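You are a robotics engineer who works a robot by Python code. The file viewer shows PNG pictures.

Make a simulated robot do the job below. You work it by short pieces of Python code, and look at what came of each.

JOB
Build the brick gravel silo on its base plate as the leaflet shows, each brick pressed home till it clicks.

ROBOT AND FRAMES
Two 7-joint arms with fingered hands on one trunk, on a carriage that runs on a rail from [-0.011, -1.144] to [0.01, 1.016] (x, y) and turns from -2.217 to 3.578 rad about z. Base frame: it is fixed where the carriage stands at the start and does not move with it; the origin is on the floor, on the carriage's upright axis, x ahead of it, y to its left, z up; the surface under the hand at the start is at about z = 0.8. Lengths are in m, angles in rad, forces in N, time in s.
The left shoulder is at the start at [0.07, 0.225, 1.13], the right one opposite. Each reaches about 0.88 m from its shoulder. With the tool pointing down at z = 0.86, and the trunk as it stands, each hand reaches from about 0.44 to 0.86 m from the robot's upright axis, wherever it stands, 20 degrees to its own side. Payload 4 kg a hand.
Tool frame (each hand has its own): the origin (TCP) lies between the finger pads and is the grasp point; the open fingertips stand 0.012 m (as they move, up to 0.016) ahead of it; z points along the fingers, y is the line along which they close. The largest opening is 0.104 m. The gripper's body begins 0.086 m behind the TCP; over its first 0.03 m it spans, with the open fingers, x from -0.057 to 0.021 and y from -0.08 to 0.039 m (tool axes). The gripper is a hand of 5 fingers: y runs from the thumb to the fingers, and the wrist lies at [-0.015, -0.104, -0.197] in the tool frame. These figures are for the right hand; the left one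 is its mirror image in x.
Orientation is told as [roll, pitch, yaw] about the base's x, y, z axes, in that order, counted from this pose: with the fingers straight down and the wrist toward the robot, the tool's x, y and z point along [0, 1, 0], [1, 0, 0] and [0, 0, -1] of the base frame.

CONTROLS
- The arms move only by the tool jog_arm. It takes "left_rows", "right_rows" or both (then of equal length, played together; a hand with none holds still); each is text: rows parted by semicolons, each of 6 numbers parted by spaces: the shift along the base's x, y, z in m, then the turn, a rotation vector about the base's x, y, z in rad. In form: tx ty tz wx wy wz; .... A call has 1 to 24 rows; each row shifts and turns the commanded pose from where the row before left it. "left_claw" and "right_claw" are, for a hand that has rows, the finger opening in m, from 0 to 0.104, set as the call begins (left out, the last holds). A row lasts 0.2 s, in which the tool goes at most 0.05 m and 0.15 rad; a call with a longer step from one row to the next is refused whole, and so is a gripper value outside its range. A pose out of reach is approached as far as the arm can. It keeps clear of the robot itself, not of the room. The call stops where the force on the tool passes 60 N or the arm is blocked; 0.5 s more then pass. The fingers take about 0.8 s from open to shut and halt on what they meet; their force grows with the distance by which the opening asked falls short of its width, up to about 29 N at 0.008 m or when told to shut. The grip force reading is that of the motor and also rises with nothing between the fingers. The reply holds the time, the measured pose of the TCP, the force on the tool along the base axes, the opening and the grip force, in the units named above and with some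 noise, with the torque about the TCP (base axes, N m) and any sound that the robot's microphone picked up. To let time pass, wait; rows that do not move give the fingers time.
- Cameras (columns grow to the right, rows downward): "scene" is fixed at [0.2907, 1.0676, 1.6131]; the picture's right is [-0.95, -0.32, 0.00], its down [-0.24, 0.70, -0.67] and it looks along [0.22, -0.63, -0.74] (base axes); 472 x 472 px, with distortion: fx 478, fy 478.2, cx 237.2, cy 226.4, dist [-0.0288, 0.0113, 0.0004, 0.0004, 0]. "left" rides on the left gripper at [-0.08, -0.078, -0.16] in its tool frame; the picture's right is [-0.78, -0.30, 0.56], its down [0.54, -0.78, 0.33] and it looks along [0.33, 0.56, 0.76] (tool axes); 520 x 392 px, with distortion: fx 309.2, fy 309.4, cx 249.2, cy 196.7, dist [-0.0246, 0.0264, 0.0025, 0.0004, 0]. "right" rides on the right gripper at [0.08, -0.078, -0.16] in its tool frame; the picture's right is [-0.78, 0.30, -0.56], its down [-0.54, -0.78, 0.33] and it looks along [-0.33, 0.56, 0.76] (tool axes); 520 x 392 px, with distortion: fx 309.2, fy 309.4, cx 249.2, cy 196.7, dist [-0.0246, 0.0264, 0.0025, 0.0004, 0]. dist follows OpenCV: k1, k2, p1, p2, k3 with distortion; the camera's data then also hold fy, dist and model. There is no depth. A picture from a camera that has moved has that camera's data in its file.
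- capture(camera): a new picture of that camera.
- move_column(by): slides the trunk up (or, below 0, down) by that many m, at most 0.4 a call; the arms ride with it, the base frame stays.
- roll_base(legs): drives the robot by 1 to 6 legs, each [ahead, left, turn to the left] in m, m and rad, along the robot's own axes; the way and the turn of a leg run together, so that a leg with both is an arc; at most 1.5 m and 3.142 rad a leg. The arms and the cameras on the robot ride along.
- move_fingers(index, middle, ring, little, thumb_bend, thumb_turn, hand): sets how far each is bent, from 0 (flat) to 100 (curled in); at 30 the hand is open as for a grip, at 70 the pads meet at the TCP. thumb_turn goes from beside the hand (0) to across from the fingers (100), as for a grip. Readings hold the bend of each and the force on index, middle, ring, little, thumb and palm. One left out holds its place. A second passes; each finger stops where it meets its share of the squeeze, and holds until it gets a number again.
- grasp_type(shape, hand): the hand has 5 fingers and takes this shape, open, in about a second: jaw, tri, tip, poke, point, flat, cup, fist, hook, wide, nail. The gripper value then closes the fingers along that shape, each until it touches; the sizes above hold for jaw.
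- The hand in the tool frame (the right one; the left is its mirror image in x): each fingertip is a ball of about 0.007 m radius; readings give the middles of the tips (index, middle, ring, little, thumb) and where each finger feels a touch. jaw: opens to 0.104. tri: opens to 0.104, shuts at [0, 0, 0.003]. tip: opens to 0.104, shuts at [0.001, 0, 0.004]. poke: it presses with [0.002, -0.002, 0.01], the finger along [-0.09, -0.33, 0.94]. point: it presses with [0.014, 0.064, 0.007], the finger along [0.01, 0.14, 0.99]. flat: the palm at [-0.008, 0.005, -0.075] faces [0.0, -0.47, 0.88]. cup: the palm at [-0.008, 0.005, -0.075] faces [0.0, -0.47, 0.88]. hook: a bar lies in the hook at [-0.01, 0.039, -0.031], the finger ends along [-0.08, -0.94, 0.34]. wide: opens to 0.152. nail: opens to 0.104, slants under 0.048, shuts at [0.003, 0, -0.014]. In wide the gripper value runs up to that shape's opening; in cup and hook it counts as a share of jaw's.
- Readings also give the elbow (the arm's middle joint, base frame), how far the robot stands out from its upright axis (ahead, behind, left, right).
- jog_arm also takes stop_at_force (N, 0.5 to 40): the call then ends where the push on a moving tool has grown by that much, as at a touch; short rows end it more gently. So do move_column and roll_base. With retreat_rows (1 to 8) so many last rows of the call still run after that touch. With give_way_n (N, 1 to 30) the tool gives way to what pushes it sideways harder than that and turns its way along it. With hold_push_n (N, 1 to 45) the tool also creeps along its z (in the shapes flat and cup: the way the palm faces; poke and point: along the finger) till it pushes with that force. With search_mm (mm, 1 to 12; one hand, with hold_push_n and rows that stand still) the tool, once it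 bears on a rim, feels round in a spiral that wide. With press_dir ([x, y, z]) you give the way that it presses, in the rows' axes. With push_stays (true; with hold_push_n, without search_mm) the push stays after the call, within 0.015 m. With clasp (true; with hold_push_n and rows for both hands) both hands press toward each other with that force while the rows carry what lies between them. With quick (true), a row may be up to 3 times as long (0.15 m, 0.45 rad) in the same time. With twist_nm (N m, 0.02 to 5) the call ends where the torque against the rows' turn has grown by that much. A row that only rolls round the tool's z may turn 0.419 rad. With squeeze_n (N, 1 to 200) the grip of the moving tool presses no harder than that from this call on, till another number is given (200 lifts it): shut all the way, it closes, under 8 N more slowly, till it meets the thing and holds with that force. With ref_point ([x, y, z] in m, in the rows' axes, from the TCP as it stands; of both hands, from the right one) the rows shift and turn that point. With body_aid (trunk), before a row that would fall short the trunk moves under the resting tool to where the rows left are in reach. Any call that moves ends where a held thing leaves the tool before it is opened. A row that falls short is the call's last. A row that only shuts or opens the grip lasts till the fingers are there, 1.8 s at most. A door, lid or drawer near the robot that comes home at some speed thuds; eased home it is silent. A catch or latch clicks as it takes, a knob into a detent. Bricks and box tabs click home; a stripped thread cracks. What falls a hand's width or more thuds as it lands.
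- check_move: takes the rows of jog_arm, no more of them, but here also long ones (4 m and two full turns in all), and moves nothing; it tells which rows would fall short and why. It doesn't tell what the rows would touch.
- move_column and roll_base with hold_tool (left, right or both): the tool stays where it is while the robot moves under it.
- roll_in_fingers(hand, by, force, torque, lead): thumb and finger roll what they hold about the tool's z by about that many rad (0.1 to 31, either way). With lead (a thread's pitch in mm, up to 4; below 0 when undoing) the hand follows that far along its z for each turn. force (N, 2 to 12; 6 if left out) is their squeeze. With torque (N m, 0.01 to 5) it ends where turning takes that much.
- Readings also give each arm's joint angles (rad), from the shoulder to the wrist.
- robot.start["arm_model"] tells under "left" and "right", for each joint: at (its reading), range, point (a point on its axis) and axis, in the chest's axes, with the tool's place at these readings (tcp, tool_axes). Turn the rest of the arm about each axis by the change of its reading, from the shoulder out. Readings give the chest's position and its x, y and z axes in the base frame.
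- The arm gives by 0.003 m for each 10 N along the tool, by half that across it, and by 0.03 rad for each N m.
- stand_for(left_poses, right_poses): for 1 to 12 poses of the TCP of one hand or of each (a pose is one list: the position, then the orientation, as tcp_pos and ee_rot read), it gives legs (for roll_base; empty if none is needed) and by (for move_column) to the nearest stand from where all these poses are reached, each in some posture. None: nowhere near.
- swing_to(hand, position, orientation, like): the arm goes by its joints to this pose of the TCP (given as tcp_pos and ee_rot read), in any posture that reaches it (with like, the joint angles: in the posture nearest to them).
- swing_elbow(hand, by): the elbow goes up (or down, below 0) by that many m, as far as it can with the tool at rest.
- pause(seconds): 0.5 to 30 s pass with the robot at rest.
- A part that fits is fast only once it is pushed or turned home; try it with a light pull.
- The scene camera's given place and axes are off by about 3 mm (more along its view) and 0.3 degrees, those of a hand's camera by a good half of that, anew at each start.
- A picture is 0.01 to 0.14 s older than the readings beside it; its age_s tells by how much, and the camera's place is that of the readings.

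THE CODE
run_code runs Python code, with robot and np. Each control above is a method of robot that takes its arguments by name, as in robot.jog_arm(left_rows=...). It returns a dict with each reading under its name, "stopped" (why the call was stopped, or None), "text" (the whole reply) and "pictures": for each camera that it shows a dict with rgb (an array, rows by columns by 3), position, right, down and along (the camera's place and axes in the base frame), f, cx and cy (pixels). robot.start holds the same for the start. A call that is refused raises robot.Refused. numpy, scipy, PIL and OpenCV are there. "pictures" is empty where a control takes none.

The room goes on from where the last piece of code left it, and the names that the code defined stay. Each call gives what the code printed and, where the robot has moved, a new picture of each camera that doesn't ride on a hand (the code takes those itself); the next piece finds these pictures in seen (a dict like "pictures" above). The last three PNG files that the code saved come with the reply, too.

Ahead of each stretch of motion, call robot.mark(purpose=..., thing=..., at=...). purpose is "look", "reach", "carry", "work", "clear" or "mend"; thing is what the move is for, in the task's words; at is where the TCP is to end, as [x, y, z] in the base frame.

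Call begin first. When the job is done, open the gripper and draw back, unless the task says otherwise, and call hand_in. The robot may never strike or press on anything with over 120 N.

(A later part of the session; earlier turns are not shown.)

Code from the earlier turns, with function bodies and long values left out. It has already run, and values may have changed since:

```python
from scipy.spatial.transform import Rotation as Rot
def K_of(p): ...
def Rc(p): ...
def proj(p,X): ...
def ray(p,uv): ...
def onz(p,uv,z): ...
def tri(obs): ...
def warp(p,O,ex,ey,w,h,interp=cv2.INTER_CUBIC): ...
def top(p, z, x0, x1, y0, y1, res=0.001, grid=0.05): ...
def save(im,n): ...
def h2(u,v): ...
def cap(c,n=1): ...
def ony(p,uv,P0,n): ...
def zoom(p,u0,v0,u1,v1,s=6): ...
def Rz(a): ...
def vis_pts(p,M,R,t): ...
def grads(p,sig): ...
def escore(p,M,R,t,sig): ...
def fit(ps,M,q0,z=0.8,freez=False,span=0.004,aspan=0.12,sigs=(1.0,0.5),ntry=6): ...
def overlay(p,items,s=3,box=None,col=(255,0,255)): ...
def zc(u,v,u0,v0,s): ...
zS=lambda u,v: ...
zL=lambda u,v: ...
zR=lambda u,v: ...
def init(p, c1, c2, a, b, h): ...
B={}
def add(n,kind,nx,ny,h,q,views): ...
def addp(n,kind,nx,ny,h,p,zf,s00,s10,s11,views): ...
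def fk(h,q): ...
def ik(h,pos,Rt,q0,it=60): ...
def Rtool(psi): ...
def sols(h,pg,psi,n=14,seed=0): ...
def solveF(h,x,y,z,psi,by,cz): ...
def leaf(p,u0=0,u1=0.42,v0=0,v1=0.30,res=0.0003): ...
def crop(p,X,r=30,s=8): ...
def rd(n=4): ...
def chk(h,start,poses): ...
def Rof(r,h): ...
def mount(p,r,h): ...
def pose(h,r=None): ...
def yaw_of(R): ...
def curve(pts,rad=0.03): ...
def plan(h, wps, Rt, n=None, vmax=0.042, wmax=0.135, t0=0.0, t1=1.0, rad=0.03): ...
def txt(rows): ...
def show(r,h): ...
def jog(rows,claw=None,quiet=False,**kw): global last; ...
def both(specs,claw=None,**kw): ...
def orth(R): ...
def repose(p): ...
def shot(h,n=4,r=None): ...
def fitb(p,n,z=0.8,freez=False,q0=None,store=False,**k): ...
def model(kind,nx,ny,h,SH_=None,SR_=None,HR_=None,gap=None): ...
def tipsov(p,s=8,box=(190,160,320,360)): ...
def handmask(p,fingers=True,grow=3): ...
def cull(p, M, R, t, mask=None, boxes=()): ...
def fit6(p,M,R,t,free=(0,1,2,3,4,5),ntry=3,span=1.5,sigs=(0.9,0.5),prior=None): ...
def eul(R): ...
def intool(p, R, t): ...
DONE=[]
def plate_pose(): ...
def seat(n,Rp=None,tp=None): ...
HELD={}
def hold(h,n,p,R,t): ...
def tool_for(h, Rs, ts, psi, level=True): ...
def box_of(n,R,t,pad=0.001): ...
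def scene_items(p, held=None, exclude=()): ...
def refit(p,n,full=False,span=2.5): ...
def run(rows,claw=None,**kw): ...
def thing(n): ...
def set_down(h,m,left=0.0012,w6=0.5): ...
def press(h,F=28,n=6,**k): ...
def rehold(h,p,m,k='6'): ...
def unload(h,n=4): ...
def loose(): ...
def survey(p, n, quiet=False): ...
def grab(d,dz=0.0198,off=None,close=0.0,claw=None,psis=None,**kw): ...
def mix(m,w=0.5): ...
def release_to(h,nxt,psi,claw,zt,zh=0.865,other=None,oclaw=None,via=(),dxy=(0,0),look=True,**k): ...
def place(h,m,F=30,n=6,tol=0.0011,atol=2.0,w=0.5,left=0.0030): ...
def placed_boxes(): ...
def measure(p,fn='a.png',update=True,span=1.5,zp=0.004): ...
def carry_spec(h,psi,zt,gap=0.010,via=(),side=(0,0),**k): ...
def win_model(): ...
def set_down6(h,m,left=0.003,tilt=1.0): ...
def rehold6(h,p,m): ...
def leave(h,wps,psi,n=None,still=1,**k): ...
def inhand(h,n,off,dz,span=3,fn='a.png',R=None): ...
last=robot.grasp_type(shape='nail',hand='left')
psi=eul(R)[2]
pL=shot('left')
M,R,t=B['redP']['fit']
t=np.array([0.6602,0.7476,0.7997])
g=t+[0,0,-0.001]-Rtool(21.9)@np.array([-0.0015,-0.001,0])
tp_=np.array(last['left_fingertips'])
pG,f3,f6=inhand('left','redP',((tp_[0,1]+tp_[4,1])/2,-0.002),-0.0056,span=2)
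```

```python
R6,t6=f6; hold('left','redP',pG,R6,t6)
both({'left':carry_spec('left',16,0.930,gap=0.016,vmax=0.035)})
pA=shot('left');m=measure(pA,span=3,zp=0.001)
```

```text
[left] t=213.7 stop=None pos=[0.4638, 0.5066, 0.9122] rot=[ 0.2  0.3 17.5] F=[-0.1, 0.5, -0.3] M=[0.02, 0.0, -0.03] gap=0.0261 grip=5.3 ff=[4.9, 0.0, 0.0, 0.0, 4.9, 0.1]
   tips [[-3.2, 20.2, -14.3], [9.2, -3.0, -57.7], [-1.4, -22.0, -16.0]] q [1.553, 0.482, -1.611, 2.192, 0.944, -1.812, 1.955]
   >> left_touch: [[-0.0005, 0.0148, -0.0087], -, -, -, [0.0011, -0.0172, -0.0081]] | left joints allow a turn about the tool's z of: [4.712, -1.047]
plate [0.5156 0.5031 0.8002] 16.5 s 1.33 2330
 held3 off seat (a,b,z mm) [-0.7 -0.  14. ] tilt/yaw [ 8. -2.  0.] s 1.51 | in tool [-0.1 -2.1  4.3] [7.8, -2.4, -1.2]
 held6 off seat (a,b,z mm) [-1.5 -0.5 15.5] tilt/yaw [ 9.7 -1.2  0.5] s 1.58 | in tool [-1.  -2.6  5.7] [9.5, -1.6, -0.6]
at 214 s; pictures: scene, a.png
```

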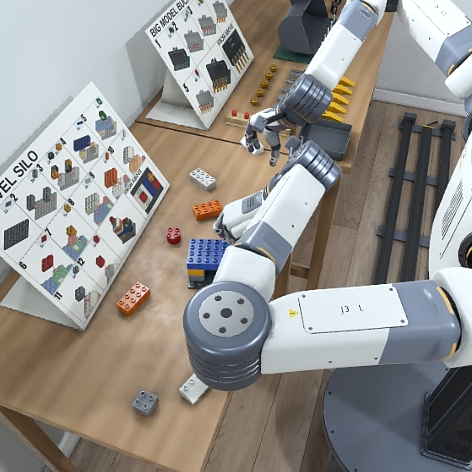

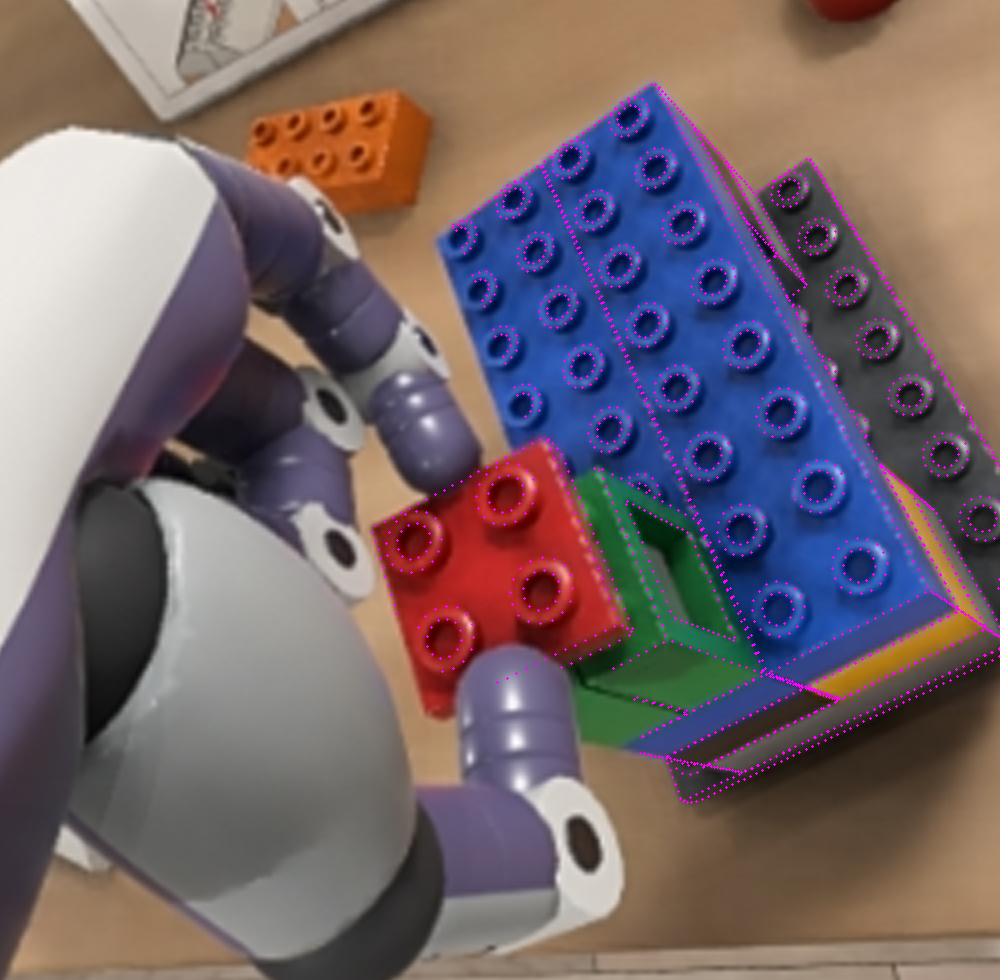

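```python
_jog=jog
def set_down6(h,m,left=0.003,tilt=1.0,w=1.0):
    d=(1-w)*m['3'][0]+w*m['6'][0]; wv=((1-w)*m['3'][1]+w*m['6'][1])*[tilt,tilt,1]; t=m['6'][3]; gap=-d[2]; tcp=pose(h)[0]
    dd=d+(Rot.from_rotvec(wv).as_matrix()-np.eye(3))@(tcp-t); ez=dd[2]-d[2]
    robot.mark(purpose='work',thing=thing(HELD[h]['n']),at=(tcp+dd).tolist())
    z1=max(0,gap-0.0075); z2=gap-left-z1
    return run({h:np.array([[dd[0]*.7,dd[1]*.7,-z1*.6+ez,*(wv*.7)],[dd[0]*.3,dd[1]*.3,-z1*.4,*(wv*.3)],[0,0,-z2*.55,0,0,0],[0,0,-z2*.45,0,0,0]])})
rehold6('left',pA,m); r=set_down6('left',m,left=0.0035,tilt=0.8,w=0.5)
pB=shot('left');m=measure(pB,span=1,zp=0.001)
```

```text
[left] t=214.7 stop=None pos=[0.4652, 0.5081, 0.9019] rot=[-7.   1.3 17.4] F=[-0.2, -0.9, -0.6] M=[0.01, 0.0, 0.0] gap=0.0261 grip=4.9 ff=[5.0, 0.0, 0.0, 0.0, 5.2, 0.1]
   tips [[-3.2, 20.2, -14.3], [9.2, -3.0, -57.7], [-1.4, -22.0, -16.0]] q [1.497, 0.569, -1.597, 2.243, 0.864, -1.705, 1.986]
   >> left_touch: [[0.0003, 0.0158, -0.0091], -, -, -, [0.0014, -0.0169, -0.0077]] | left joints allow a turn about the tool's z of: [4.712, -1.047]
plate [0.5166 0.505  0.8002] 16.67 s 1.34 2023
 held3 off seat (a,b,z mm) [-1.2 -0.   5.5] tilt/yaw [ 2.5 -0.4  0.3] s 1.53 | in tool [-1.  -2.4  5.7] [9.5, -1.6, -0.6]
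 held6 off seat (a,b,z mm) [-1.   0.1  5.1] tilt/yaw [ 2.  -0.6  0.2] s 1.54 | in tool [-0.7 -2.3  5.3] [9.0, -1.7, -0.8]
at 215 s; pictures: scene, a.png
```

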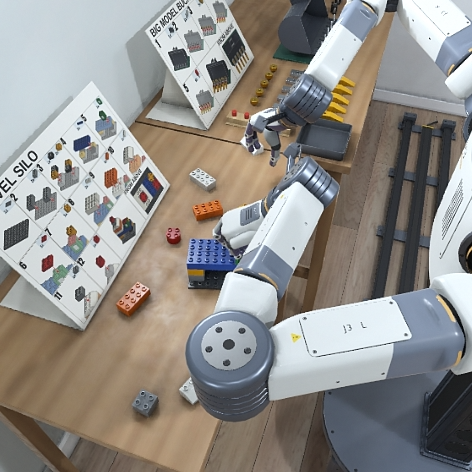

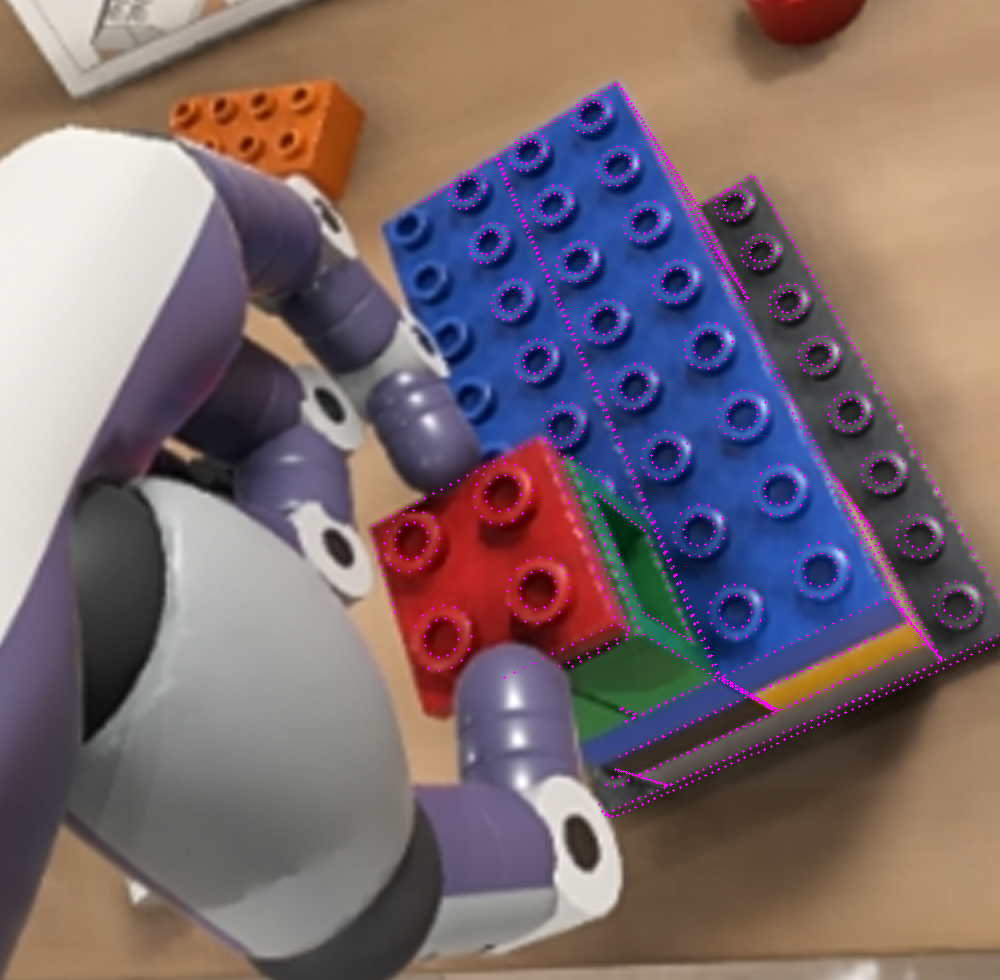

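```python
rehold6('left',pB,m); d,wz=mix(m,0.5)
r=jog({'left':[[d[0],d[1],-0.0005,0,0,wz],[0,0,-0.0022,0,0,0]]})
pB=shot('left');m=measure(pB,span=1,zp=0.002); d,wz=mix(m,0.5)
if np.hypot(*d[:2])<0.0011 and -d[2]<0.0048:
    rehold6('left',pB,m); ok=press('left',20,7,press_dir=[0,0,-1],squeeze_n=22); pB=shot('left');m=measure(pB,span=1,zp=0.0005)
```

```text
[left] t=215.3 stop=None pos=[0.4658, 0.507, 0.9004] rot=[-7.1  1.3 16.8] F=[-0.5, -0.8, 2.3] M=[-0.04, 0.05, -0.02] gap=0.0263 grip=5.4 ff=[5.4, 0.0, 0.1, 0.1, 7.0, 0.0]
   tips [[-3.2, 20.2, -14.3], [9.2, -3.0, -57.7], [-1.4, -22.0, -16.0]] q [1.496, 0.572, -1.597, 2.241, 0.86, -1.695, 1.974]
   >> left_touch: [[0.0005, 0.0149, -0.0088], -, -, -, [0.0016, -0.0171, -0.0079]] | left joints allow a turn about the tool's z of: [4.712, -1.047]
plate [0.5164 0.5037 0.7992] 16.66 s 1.36 1949
 held3 off seat (a,b,z mm) [0.1 0.2 4.5] tilt/yaw [ 1.9 -0.5 -0.4] s 1.51 | in tool [-0.5 -2.1  5.3] [9.0, -1.7, -0.8]
 held6 off seat (a,b,z mm) [-0.4 -0.2  5.3] tilt/yaw [ 0.6  0.6 -0.3] s 1.54 | in tool [-1.  -2.6  6. ] [7.7, -0.6, -0.6]
at 215 s; pictures: scene, a.png
```

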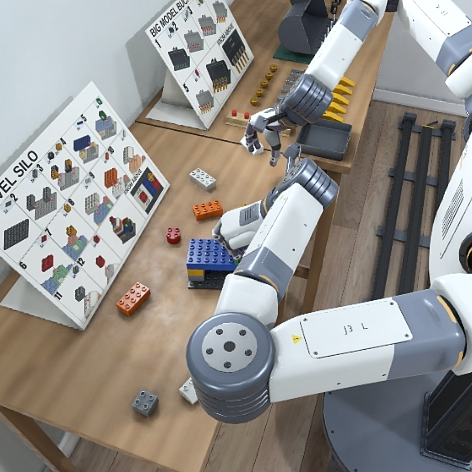

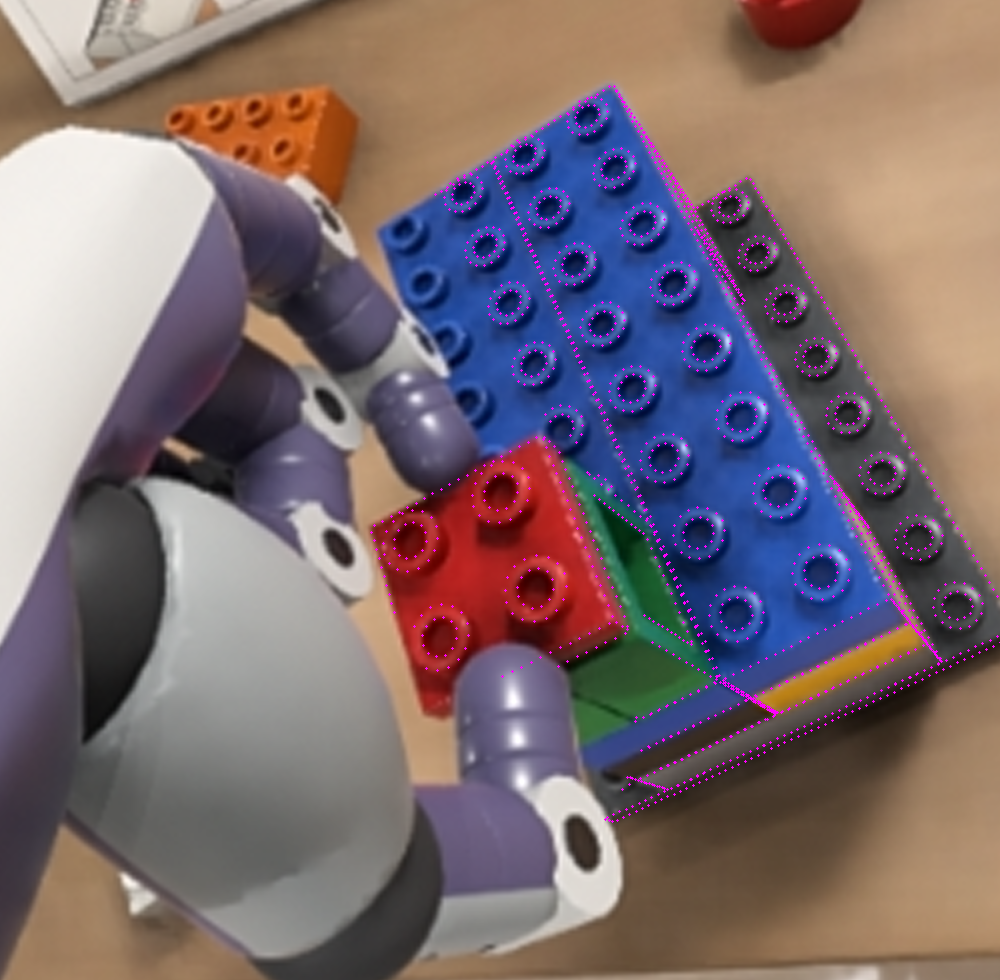

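```python
rehold6('left',pB,m); ok=press('left',20,7,press_dir=[0,0,-1],squeeze_n=22); pB=shot('left');m=measure(pB,span=1,zp=0.0005)
```

```text
[left] t=217.1 stop=None pos=[0.4656, 0.5065, 0.8941] rot=[-7.4  0.9 16.8] F=[-2.3, 1.6, 17.3] M=[0.0, 0.05, 0.02] gap=0.0276 grip=21.9 ff=[26.2, 0.0, 0.1, 0.0, 28.2, 0.1]
   tips [[-3.9, 20.2, -14.6], [9.0, -2.5, -58.0], [-2.9, -21.9, -16.2]] q [1.477, 0.574, -1.609, 2.239, 0.826, -1.686, 1.979]
   >> left_mean force: [-1.42, 1.35, 12.66] | left_touch: [[-0.0003, 0.0151, -0.0091], -, -, -, [0.0012, -0.0164, -0.0088]] | right_mean force: [-0.08, 0.21, 0.08] | left joints allow a turn about the tool's z of: [4.712, -1.047] | heard: click
CLICK
plate [0.5167 0.5032 0.8004] 16.34 s 1.35 1931
 held3 off seat (a,b,z mm) [ 0.8  0.7 -2.2] tilt/yaw [ 0.3  0.2 -0.3] s 1.43 | in tool [ 0.8 -1.6  6.1] [7.7, -0.6, -0.8]
 held6 off seat (a,b,z mm) [-0.9 -0.6  1.1] tilt/yaw [-0.3  0.3 -0.2] s 1.54 | in tool [-0.9 -3.4  9.3] [7.1, -0.4, -0.8]
at 217 s; pictures: scene, a.png
```

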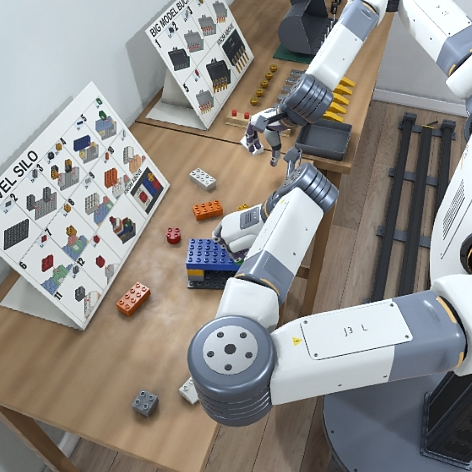

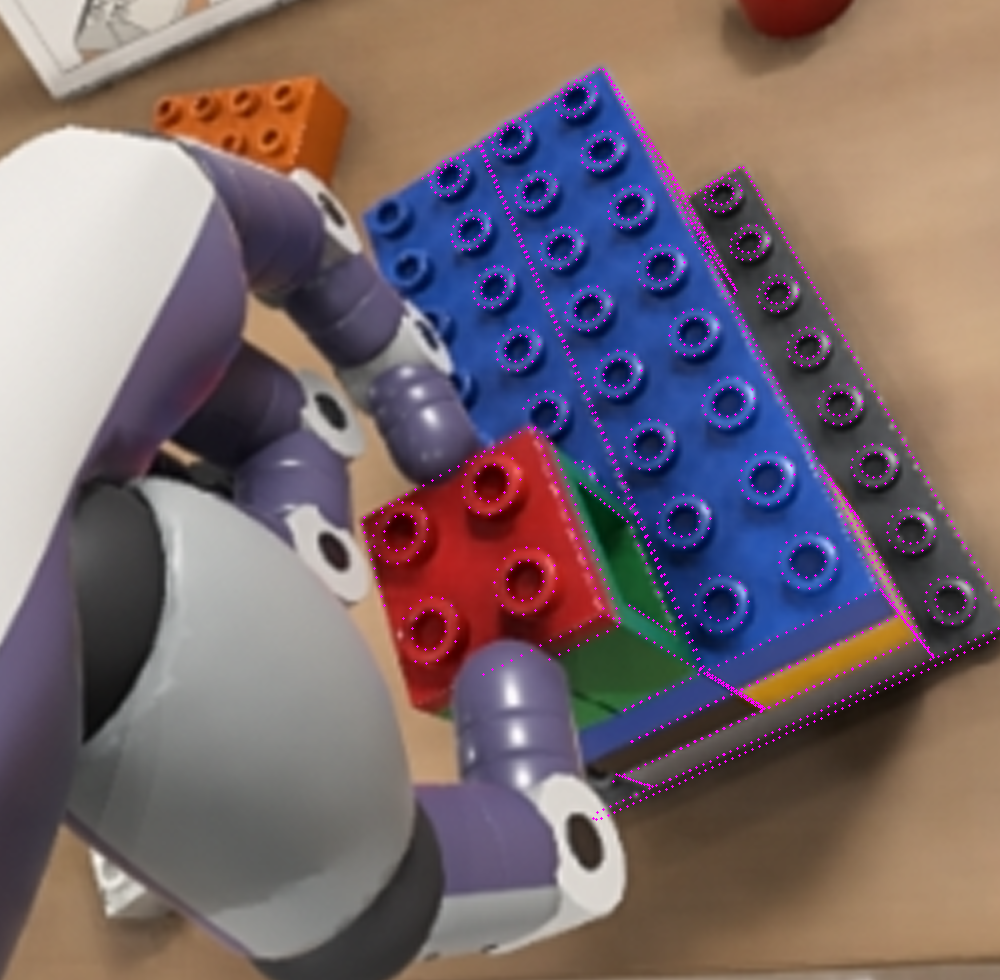

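```python
def swap(h,nxt,psi,claw,zt,zh,ospec,oclaw=None,via=(),dxy=(0,0),still=1,mark=None,**k):
    # h lets go and heads for nxt; the other hand runs ospec at the end of the same call
    n=HELD[h]['n']; o='left' if h=='right' else 'right'
    if n not in DONE: DONE.append(n)
    p0=pose(h)[0]; q=B[nxt]['q'][:2]+dxy
    robot.mark(purpose='clear',thing=thing(n),at=[float(p0[0]),float(p0[1]),zt])
    if last[h+'_wrist_force'][2]>3: unload(h,5 if last[h+'_wrist_force'][2]>26 else 4)
    p0=pose(h)[0]; wps=[[p0[0],p0[1],zt],*via,[q[0],q[1],max(zt,zh)]]+([[q[0],q[1],zh]] if zt>zh+0.005 else [])
    a=leave(h,wps,psi,still=still,**k); sp=ospec(); b=plan(o,*sp[:2],**sp[2])
    n_=min(24,max(len(a),len(b)+4)); a=leave(h,wps,psi,n=max(len(a),n_-2),still=still,**k)
    rows={h:np.vstack([a,np.zeros((n_-len(a),6))]),o:np.vstack([np.zeros((n_-len(b),6)),b])}; cl={h:claw}
    if oclaw is not None: cl[o]=oclaw
    run(rows,cl,quiet=True); del HELD[h]
    for o in rows: print(o,last[o+'_tcp_pos'],np.round(np.degrees(last[o+'_ee_rot']),1).tolist(),last[o+'_wrist_force'],last['stopped'],[l for l in last['text'].split('\n') if 'heard' in l])
def reach_spec(n,psi,z,**k):
    q=B[n]['q']; robot.mark(purpose='reach',thing=thing(n),at=[float(q[0]),float(q[1]),z])
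    return ([[q[0],q[1],z]],psi,k)
swap('left','whiteL',-64.7,0.045,0.930,0.880,lambda:reach_spec('yround',-35,0.868),via=[[0.463,0.58,0.93]])
last=robot.grasp_type(shape='tri',hand='left')
pR=shot('right');survey(pR,'yround');save(overlay(pR,[B['yround']['fit']],2),'c.png')
pL=shot('left');survey(pL,'whiteL');save(overlay(pL,[B['whiteL']['fit']],2),'a.png')
```

```text
unloaded to [1.2, -0.1, 2.4]
left [0.4648, 0.6486, 0.8794] [-0.2, 0.1, -64.7] [0.1, 0.1, 0.3] None []
right [0.5177, 0.3363, 0.8675] [0.1, 0.2, -34.9] [0.0, -0.4, -0.6] None []
yround z0.7985, orangeR z0.7993, whiteR z0.8004, rround z0.7972
yround [0.5179 0.3371 0.7995] -35.34 s 1.48 200
plate [0.5159 0.5031 0.8017] 16.45, whiteL z0.8016
whiteL [0.4644 0.6483 0.8015] 25.34 s 1.58 440
at 224 s; pictures: scene, c.png, a.png
```

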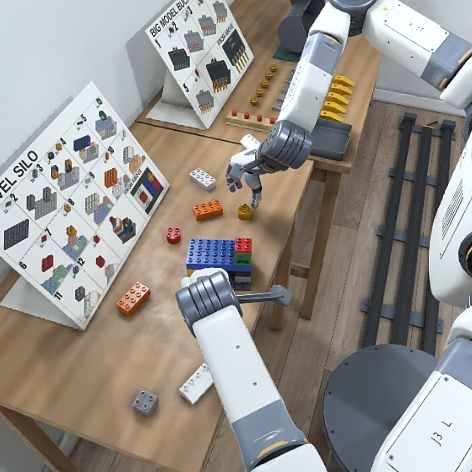

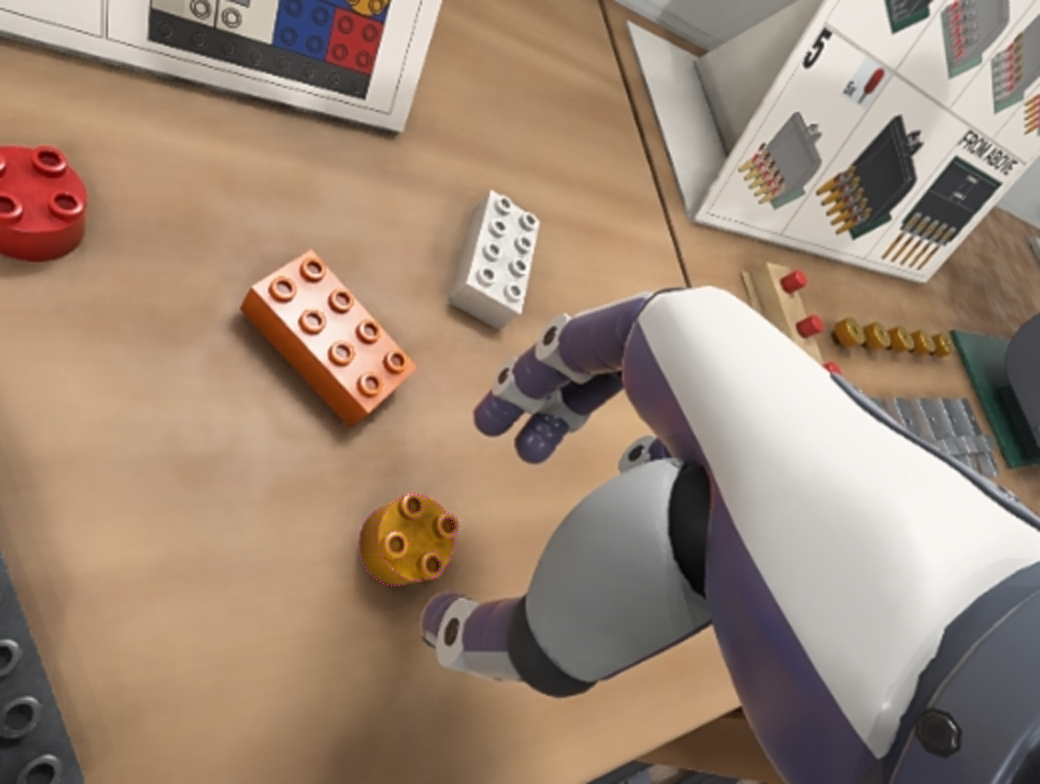

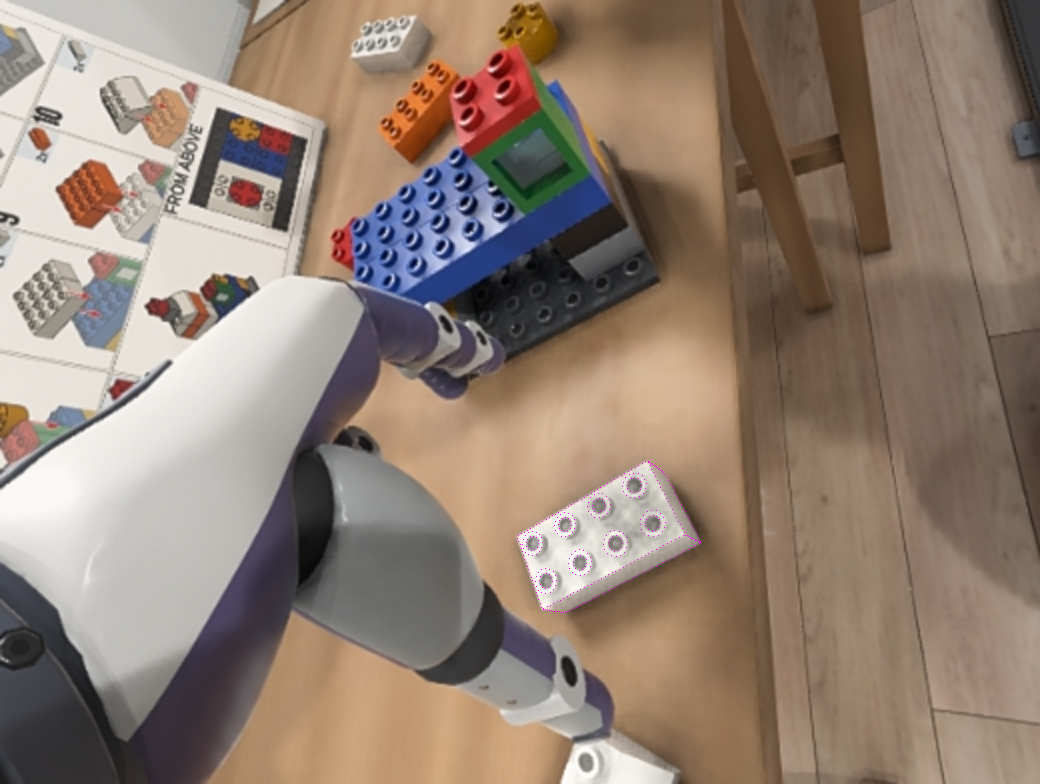

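```python
grab({'right':'yround','left':'whiteL'},dz=0.0196,claw={'left':0.050,'right':0.050},psis={'right':-45},squeeze_n=200)
both({'right':carry_spec('right',6,0.905,gap=0.011,side=(0,-0.006))})
pA=shot('right');m=measure(pA,span=3)
```

```text
right at [0.5185, 0.3376, 0.8191] F [0.5, 0.0, -0.4] [0.0, 0.0, 0.0, 0.1, 0.0, 0.0] None
left at [0.4642, 0.6502, 0.8202] F [0.2, 0.4, -0.1] [0.0, 0.0, 0.0, 0.1, 0.1, 0.1] None
right gap 0.0198 ff [11.5, 15.4, 0.1, 0.0, 25.6, 0.0] tips [[9.8, 14.6, 4.0], [-11.6, 18.8, 2.8], [0.2, -20.1, 2.6]]
yround in tool [  0.8  -2.  -19.6] [-1.000e-02  2.900e-01  1.018e+01] 1.42 | 6dof [  0.4  -2.4 -19.5] [-1.14  1.28  9.75] 1.44
left gap 0.0217 ff [14.9, 13.1, 0.0, 0.0, 27.9, 0.0] tips [[-8.4, 18.5, 3.4], [8.9, 19.1, 4.1], [-0.2, -20.4, 2.8]]
whiteL in tool [ -0.9   0.2 -19.6] [-0.    0.23 88.84] 1.27 | 6dof [ -1.1   0.1 -19.4] [ 0.24  0.18 88.92] 1.28
[right] t=229.4 stop=None pos=[0.4751, 0.4721, 0.8994] rot=[-0.2  0.2  6. ] F=[-0.4, 0.8, -0.4] M=[0.01, 0.0, 0.0] gap=0.0193 grip=29.1 ff=[13.7, 19.2, 0.0, 0.1, 25.8, 0.0]
   tips [[10.3, 13.5, 2.8], [-9.1, 19.6, 3.9], [0.2, -20.1, 2.6]] q [1.904, 0.236, -1.99, 2.044, -2.101, 1.239, -1.281]
   >> left_touch: [[-0.009, 0.0141, 0.0041], [0.009, 0.0149, 0.0045], -, -, [0.0001, -0.0162, 0.0034]] | right_touch: [[0.0094, 0.0125, 0.0053], [-0.0068, 0.0146, 0.0041], -, -, [-0.0007, -0.0146, 0.0028]] | right joints allow a turn about the tool's z of: [5.236, -0.873]
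plate [0.5155 0.5036 0.8012] 16.41 s 1.3 2350
 held3 off seat (a,b,z mm) [ 0.8 -4.7 14.8] tilt/yaw [-0.1  0.5  0.8] s 1.73 | in tool [  0.9  -1.7 -19.6] [-0.0, 0.3, 11.2]
 held6 off seat (a,b,z mm) [ 0.7 -5.  14.1] tilt/yaw [0.3 1.7 0.3] s 1.79 | in tool [  0.8  -2.  -20.3] [0.5, 1.5, 10.7]
at 229 s; pictures: scene, b.png, a.png
```

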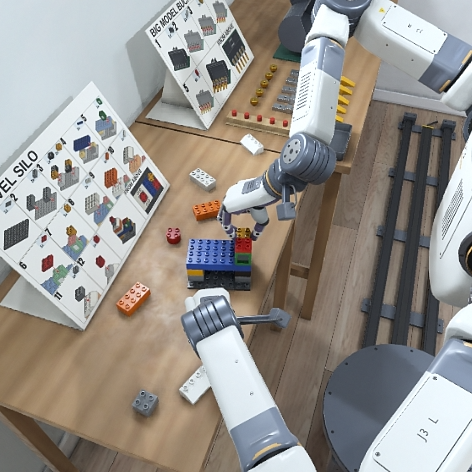

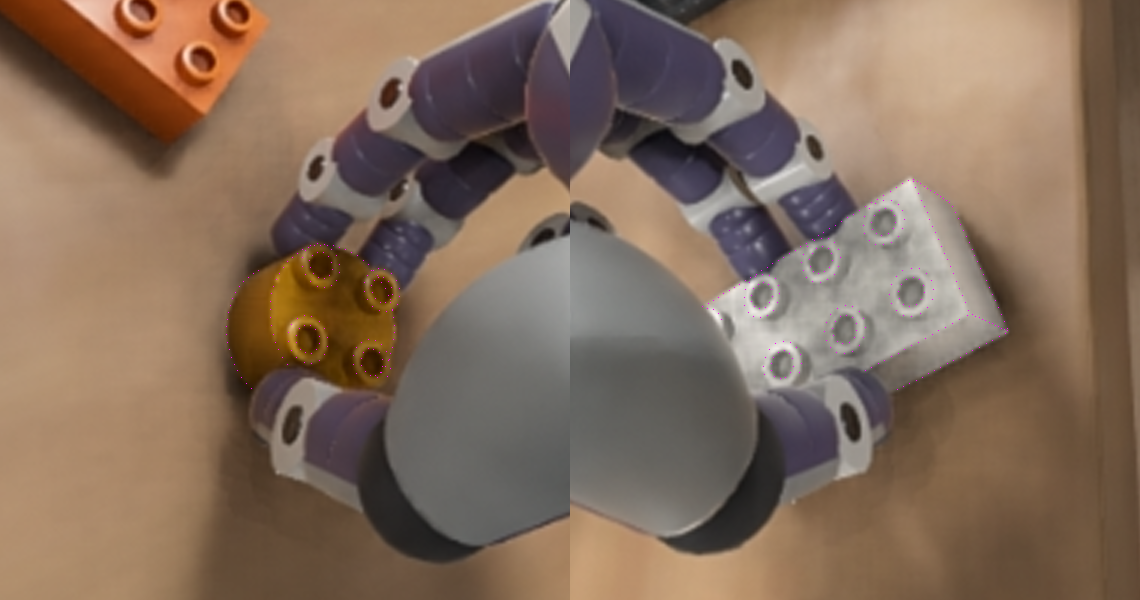

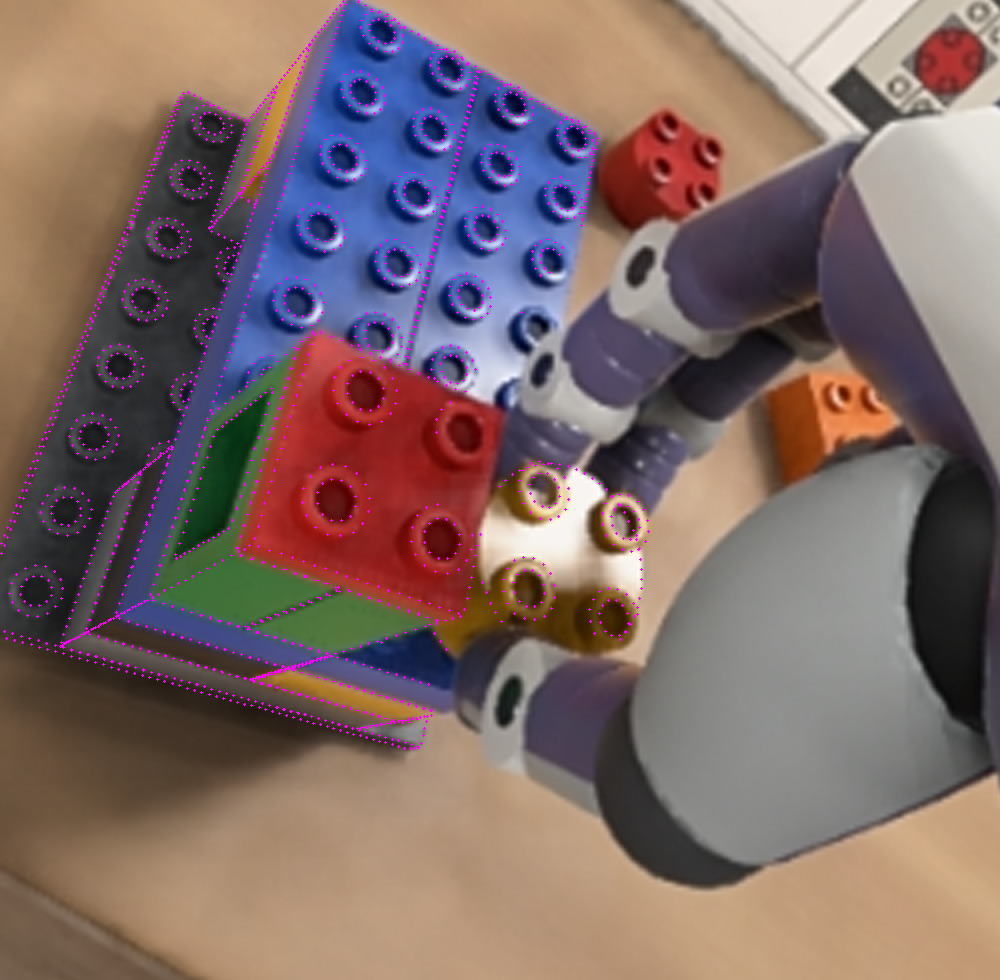

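```python
ok,m=place('right',m,F=23,n=5,w=0.3,atol=3,tol=0.0012)
```

```text
[right] t=230.5 stop=None pos=[0.4742, 0.475, 0.8863] rot=[-0.1  0.2  5.5] F=[1.5, -0.2, 1.4] M=[-0.01, -0.03, 0.0] gap=0.0196 grip=28.7 ff=[13.9, 19.6, 0.0, 0.1, 26.3, 0.0]
   tips [[10.3, 13.5, 2.8], [-9.2, 17.8, 3.0], [0.2, -20.1, 2.6]] q [1.881, 0.216, -2.0, 2.04, -2.126, 1.25, -1.246]
   >> left_touch: [[-0.0092, 0.014, 0.005], [0.0091, 0.0158, 0.0047], -, -, [-0.0003, -0.0169, 0.0028]] | right_touch: [[0.008, 0.0128, 0.005], [-0.0067, 0.0155, 0.0034], -, -, [0.0006, -0.0149, 0.0025]] | right joints allow a turn about the tool's z of: [5.236, -1.047]
plate [0.5164 0.5023 0.7993] 16.39 s 1.28 2257
 held3 off seat (a,b,z mm) [ 0.2 -0.2  3.6] tilt/yaw [-0.1  0.5  0.8] s 1.66 | in tool [  0.8  -1.8 -19.6] [-0.0, 0.3, 11.7]
 held6 off seat (a,b,z mm) [0.1 0.1 3.5] tilt/yaw [ 0.9  1.5 -0.1] s 1.66 | in tool [  0.6  -1.5 -19.7] [1.0, 1.3, 10.8]
[right] t=231.7 stop=None pos=[0.4731, 0.4759, 0.8811] rot=[ 0.2 -0.5  5.4] F=[-0.7, -2.1, 21.0] M=[0.01, -0.07, -0.03] gap=0.0204 grip=28.9 ff=[13.7, 19.3, 0.1, 0.1, 30.7, 0.0]
   tips [[8.7, 13.1, 2.6], [-9.2, 17.8, 3.0], [0.2, -20.1, 2.6]] q [1.866, 0.211, -2.011, 2.037, -2.157, 1.25, -1.23]
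   >> left_mean force: [0.0, -0.16, -0.01] | left_touch: [[-0.0087, 0.0138, 0.004], [0.0096, 0.0154, 0.0037], -, -, [0.0003, -0.0167, 0.0033]] | right_mean force: [-0.68, -2.03, 13.26] | right_touch: [[0.0061, 0.0131, 0.0056], [-0.0083, 0.0153, 0.0025], -, -, [-0.0008, -0.0167, 0.0019]] | right joints allow a turn about the tool's z of: [4.887, -1.047] | heard: click
CLICK
plate [0.5155 0.5026 0.7994] 16.29 s 1.29 2159
 held3 off seat (a,b,z mm) [ 0.6 -1.2 -1.7] tilt/yaw [ 0.1 -0.2  0. ] s 1.75 | in tool [  1.2  -3.3 -19.6] [-0.0, 0.3, 10.9]
 held6 off seat (a,b,z mm) [-0.   0.2 -0.2] tilt/yaw [ 1.1 -0.3  0.4] s 1.77 | in tool [  0.4  -2.1 -18.1] [1.1, 0.2, 11.3]
at 232 s; pictures: scene, a.png
```

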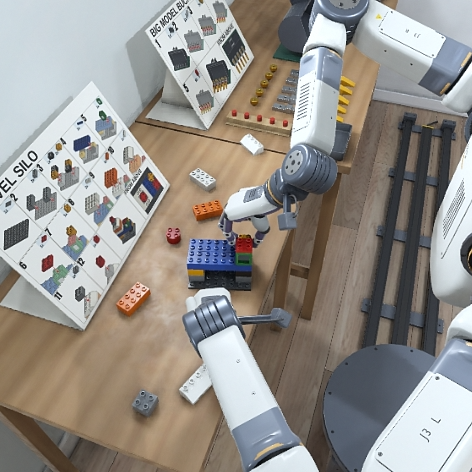

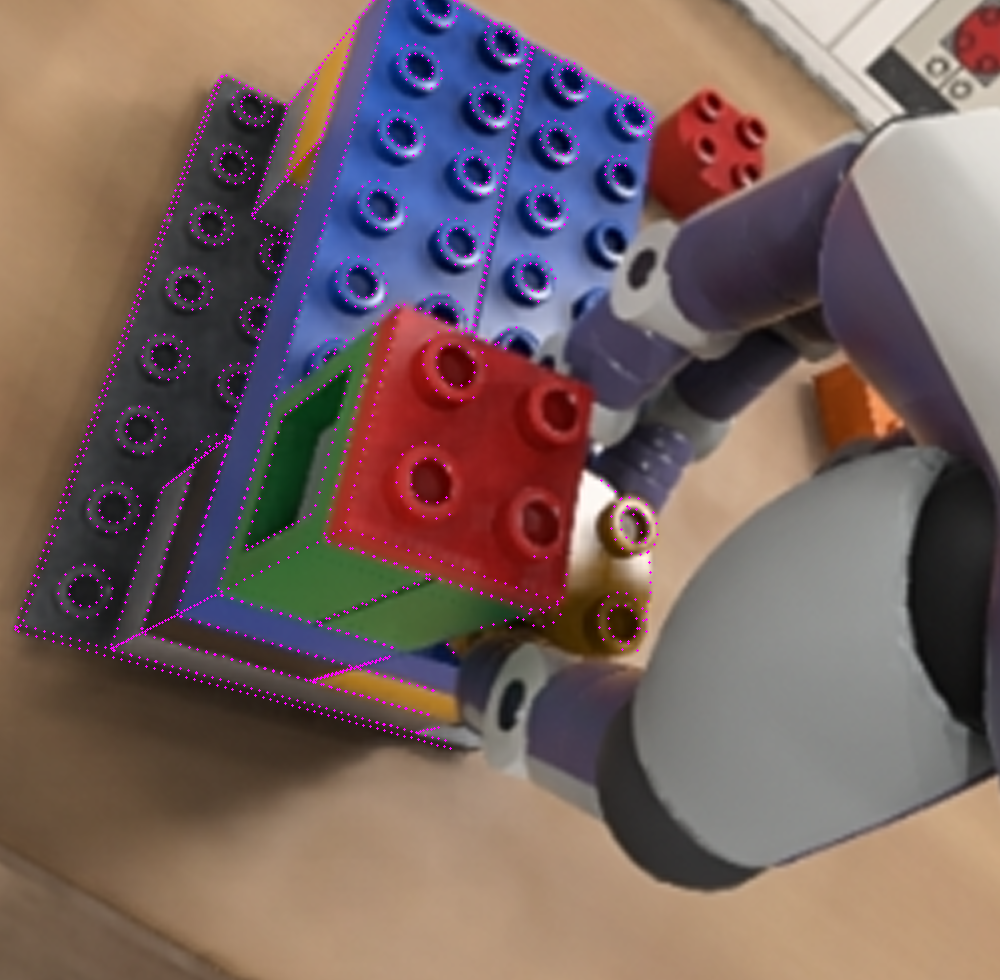

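```python
swap('right','whiteR',-25.7,0.048,0.925,0.878,lambda:carry_spec('left',-74,0.908,gap=0.011,via=[[0.525,0.60,0.908]]),via=[[0.50,0.42,0.925]])
pR=shot('right');survey(pR,'whiteR');save(overlay(pR,[B['whiteR']['fit']],2),'c.png')
pA=shot('left');m=measure(pA,span=3)
```

```text
unloaded to [-0.3, 0.3, 0.8]
right [0.6506, 0.2624, 0.8773] [0.1, 0.1, -25.9] [0.2, -0.1, 0.8] None []
left [0.5401, 0.526, 0.8934] [-0.3, 0.2, -72.6] [-0.4, 0.0, -0.1] None []
whiteR z0.8007
whiteR [0.6506 0.2624 0.8006] -25.96 s 1.47 426
plate [0.5138 0.5021 0.8006] 16.82 s 1.41 1583
 held3 off seat (a,b,z mm) [-1.2  0.3  9.4] tilt/yaw [0.2 0.5 1.1] s 1.55 | in tool [ -0.9  -1.2 -19.6] [-0.0, 0.2, 90.5]
 held6 off seat (a,b,z mm) [-1.3  0.4  9.5] tilt/yaw [0.5 0.8 1. ] s 1.55 | in tool [ -1.1  -1.3 -19.6] [0.3, 0.5, 90.4]
at 237 s; pictures: scene, c.png, a.png
```

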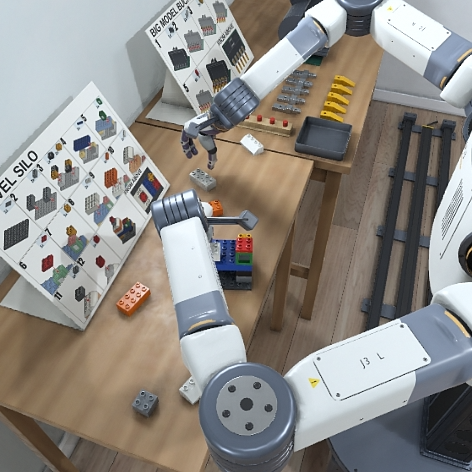

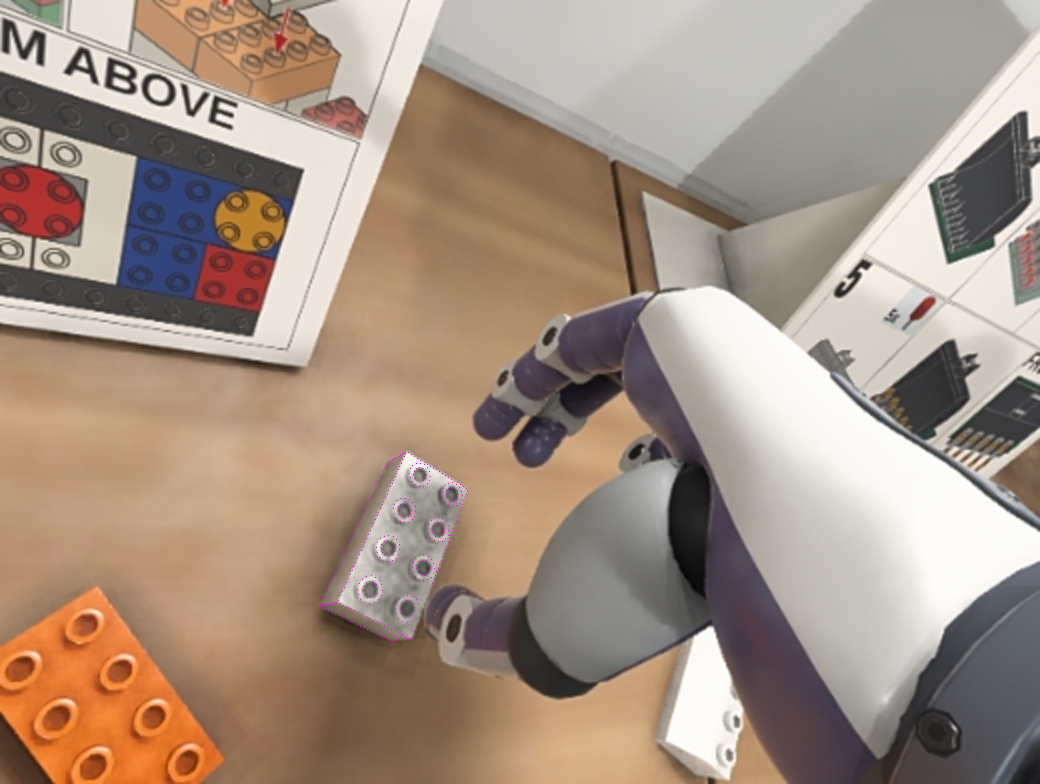

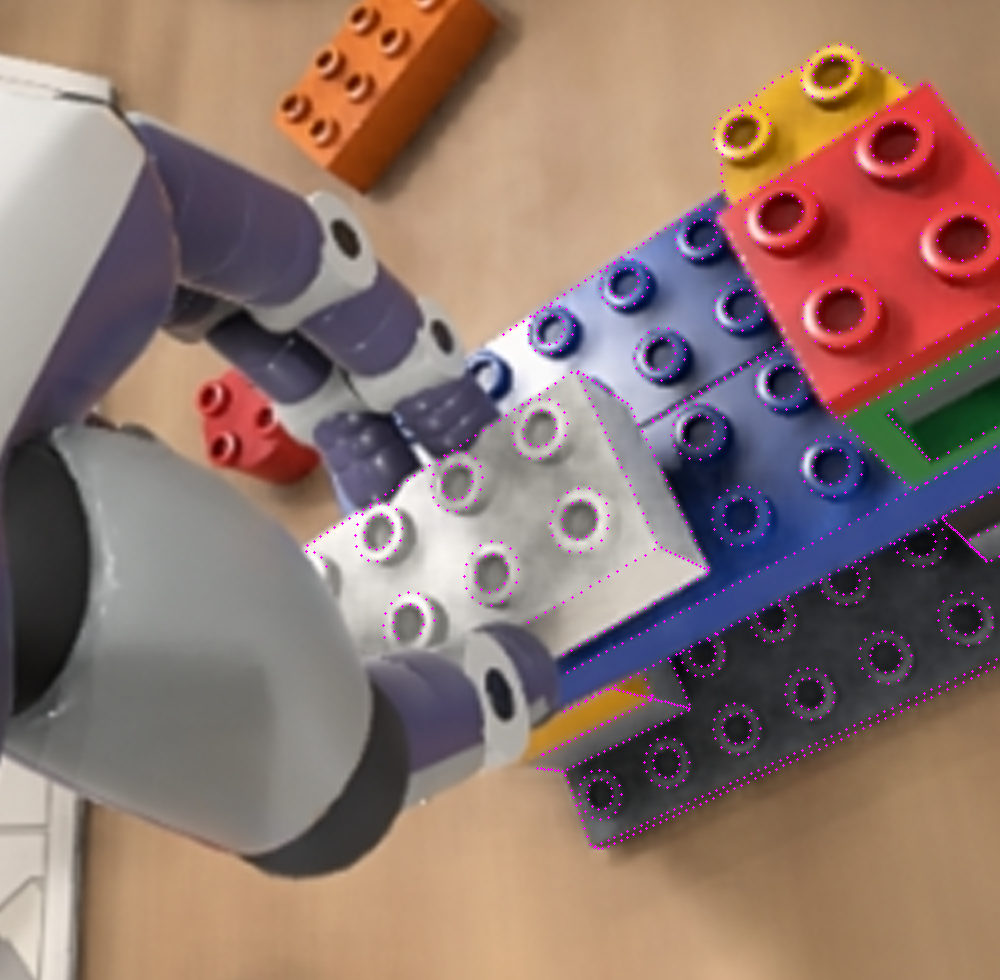

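```python
ok,m=place('left',m,F=32,n=6,w=0.6,atol=1.4)
```

```text
[left] t=237.6 stop=None pos=[0.5433, 0.5267, 0.8896] rot=[ -0.2   0.2 -73.3] F=[0.4, -0.4, 0.5] M=[-0.03, 0.03, 0.03] gap=0.0214 grip=29.0 ff=[15.2, 13.7, 0.0, 0.1, 29.0, 0.1]
   tips [[-8.8, 19.5, 4.4], [7.5, 19.6, 2.2], [-2.0, -20.7, 2.8]] q [1.484, 0.754, -1.573, 1.738, 1.721, -0.911, -0.37]
   >> left_touch: [[-0.0097, 0.0153, 0.0033], [0.0066, 0.0146, 0.0033], -, -, [-0.0026, -0.0167, 0.0035]] | left joints allow a turn about the tool's z of: [2.618, -3.142]
plate [0.5142 0.5031 0.8022] 16.78 s 1.42 1618
 held3 off seat (a,b,z mm) [ 1.5 -0.7  4. ] tilt/yaw [0.2 0.4 0.3] s 1.61 | in tool [ -1.   -1.1 -19.6] [-0.0, 0.2, 90.3]
 held6 off seat (a,b,z mm) [ 1.7 -0.6  4. ] tilt/yaw [ 0.7 -0.   0.4] s 1.62 | in tool [ -1.1  -1.  -19.6] [0.4, -0.2, 90.5]
[left] t=238.1 stop=None pos=[0.5428, 0.5267, 0.8883] rot=[ -0.1   0.1 -74. ] F=[-0.1, 0.6, 0.7] M=[-0.01, 0.0, 0.01] gap=0.0214 grip=29.4 ff=[15.0, 13.7, 0.1, 0.0, 29.3, 0.0]
   tips [[-8.8, 19.5, 4.4], [7.5, 19.6, 2.2], [-2.0, -20.7, 2.8]] q [1.482, 0.754, -1.571, 1.74, 1.723, -0.913, -0.379]
   >> left_touch: [[-0.0087, 0.0157, 0.0039], [0.0071, 0.016, 0.0028], -, -, [-0.0019, -0.0169, 0.0032]] | left joints allow a turn about the tool's z of: [2.618, -3.142]
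plate [0.5148 0.5034 0.8009] 16.57 s 1.4 1604
 held3 off seat (a,b,z mm) [ 0.4 -0.7  4. ] tilt/yaw [ 0.1  0.3 -0.2] s 1.62 | in tool [ -0.9  -1.1 -19.6] [-0.0, 0.2, 90.3]
 held6 off seat (a,b,z mm) [ 0.4 -0.5  4.3] tilt/yaw [ 0.5 -0.1 -0.1] s 1.63 | in tool [ -1.2  -1.1 -19.3] [0.3, -0.2, 90.5]
[left] t=239.7 stop=None pos=[0.5419, 0.5252, 0.8812] rot=[  0.4  -0.5 -73.6] F=[-0.1, 3.1, 29.0] M=[0.11, 0.11, 0.03] gap=0.0224 grip=29.1 ff=[15.7, 15.1, 0.0, 0.1, 34.0, 0.1]
   tips [[-9.3, 17.3, 2.2], [6.4, 16.4, 1.6], [-0.8, -23.4, 2.9]] q [1.457, 0.754, -1.569, 1.737, 1.705, -0.89, -0.386]
   >> left_mean force: [-0.55, 2.3, 19.68] | left_touch: [[-0.0094, 0.0129, 0.0032], [0.007, 0.0132, 0.002], -, -, [-0.0008, -0.0179, 0.0024]] | right_mean force: [0.16, -0.17, 0.02] | left joints allow a turn about the tool's z of: [2.618, -3.142] | heard: click
CLICK
plate [0.5145 0.5029 0.8012] 16.61 s 1.43 1559
 held3 off seat (a,b,z mm) [ 1.3 -2.1 -3.4] tilt/yaw [-0.5 -0.2 -0.3] s 1.47 | in tool [ -0.6   0.5 -19.6] [-0.0, 0.2, 89.9]
 held6 off seat (a,b,z mm) [ 0.2 -0.5 -0.5] tilt/yaw [-0.2 -0.1 -0.1] s 1.66 | in tool [ -2.2  -0.6 -16.7] [0.3, 0.3, 90.1]
at 240 s; pictures: scene, a.png
```

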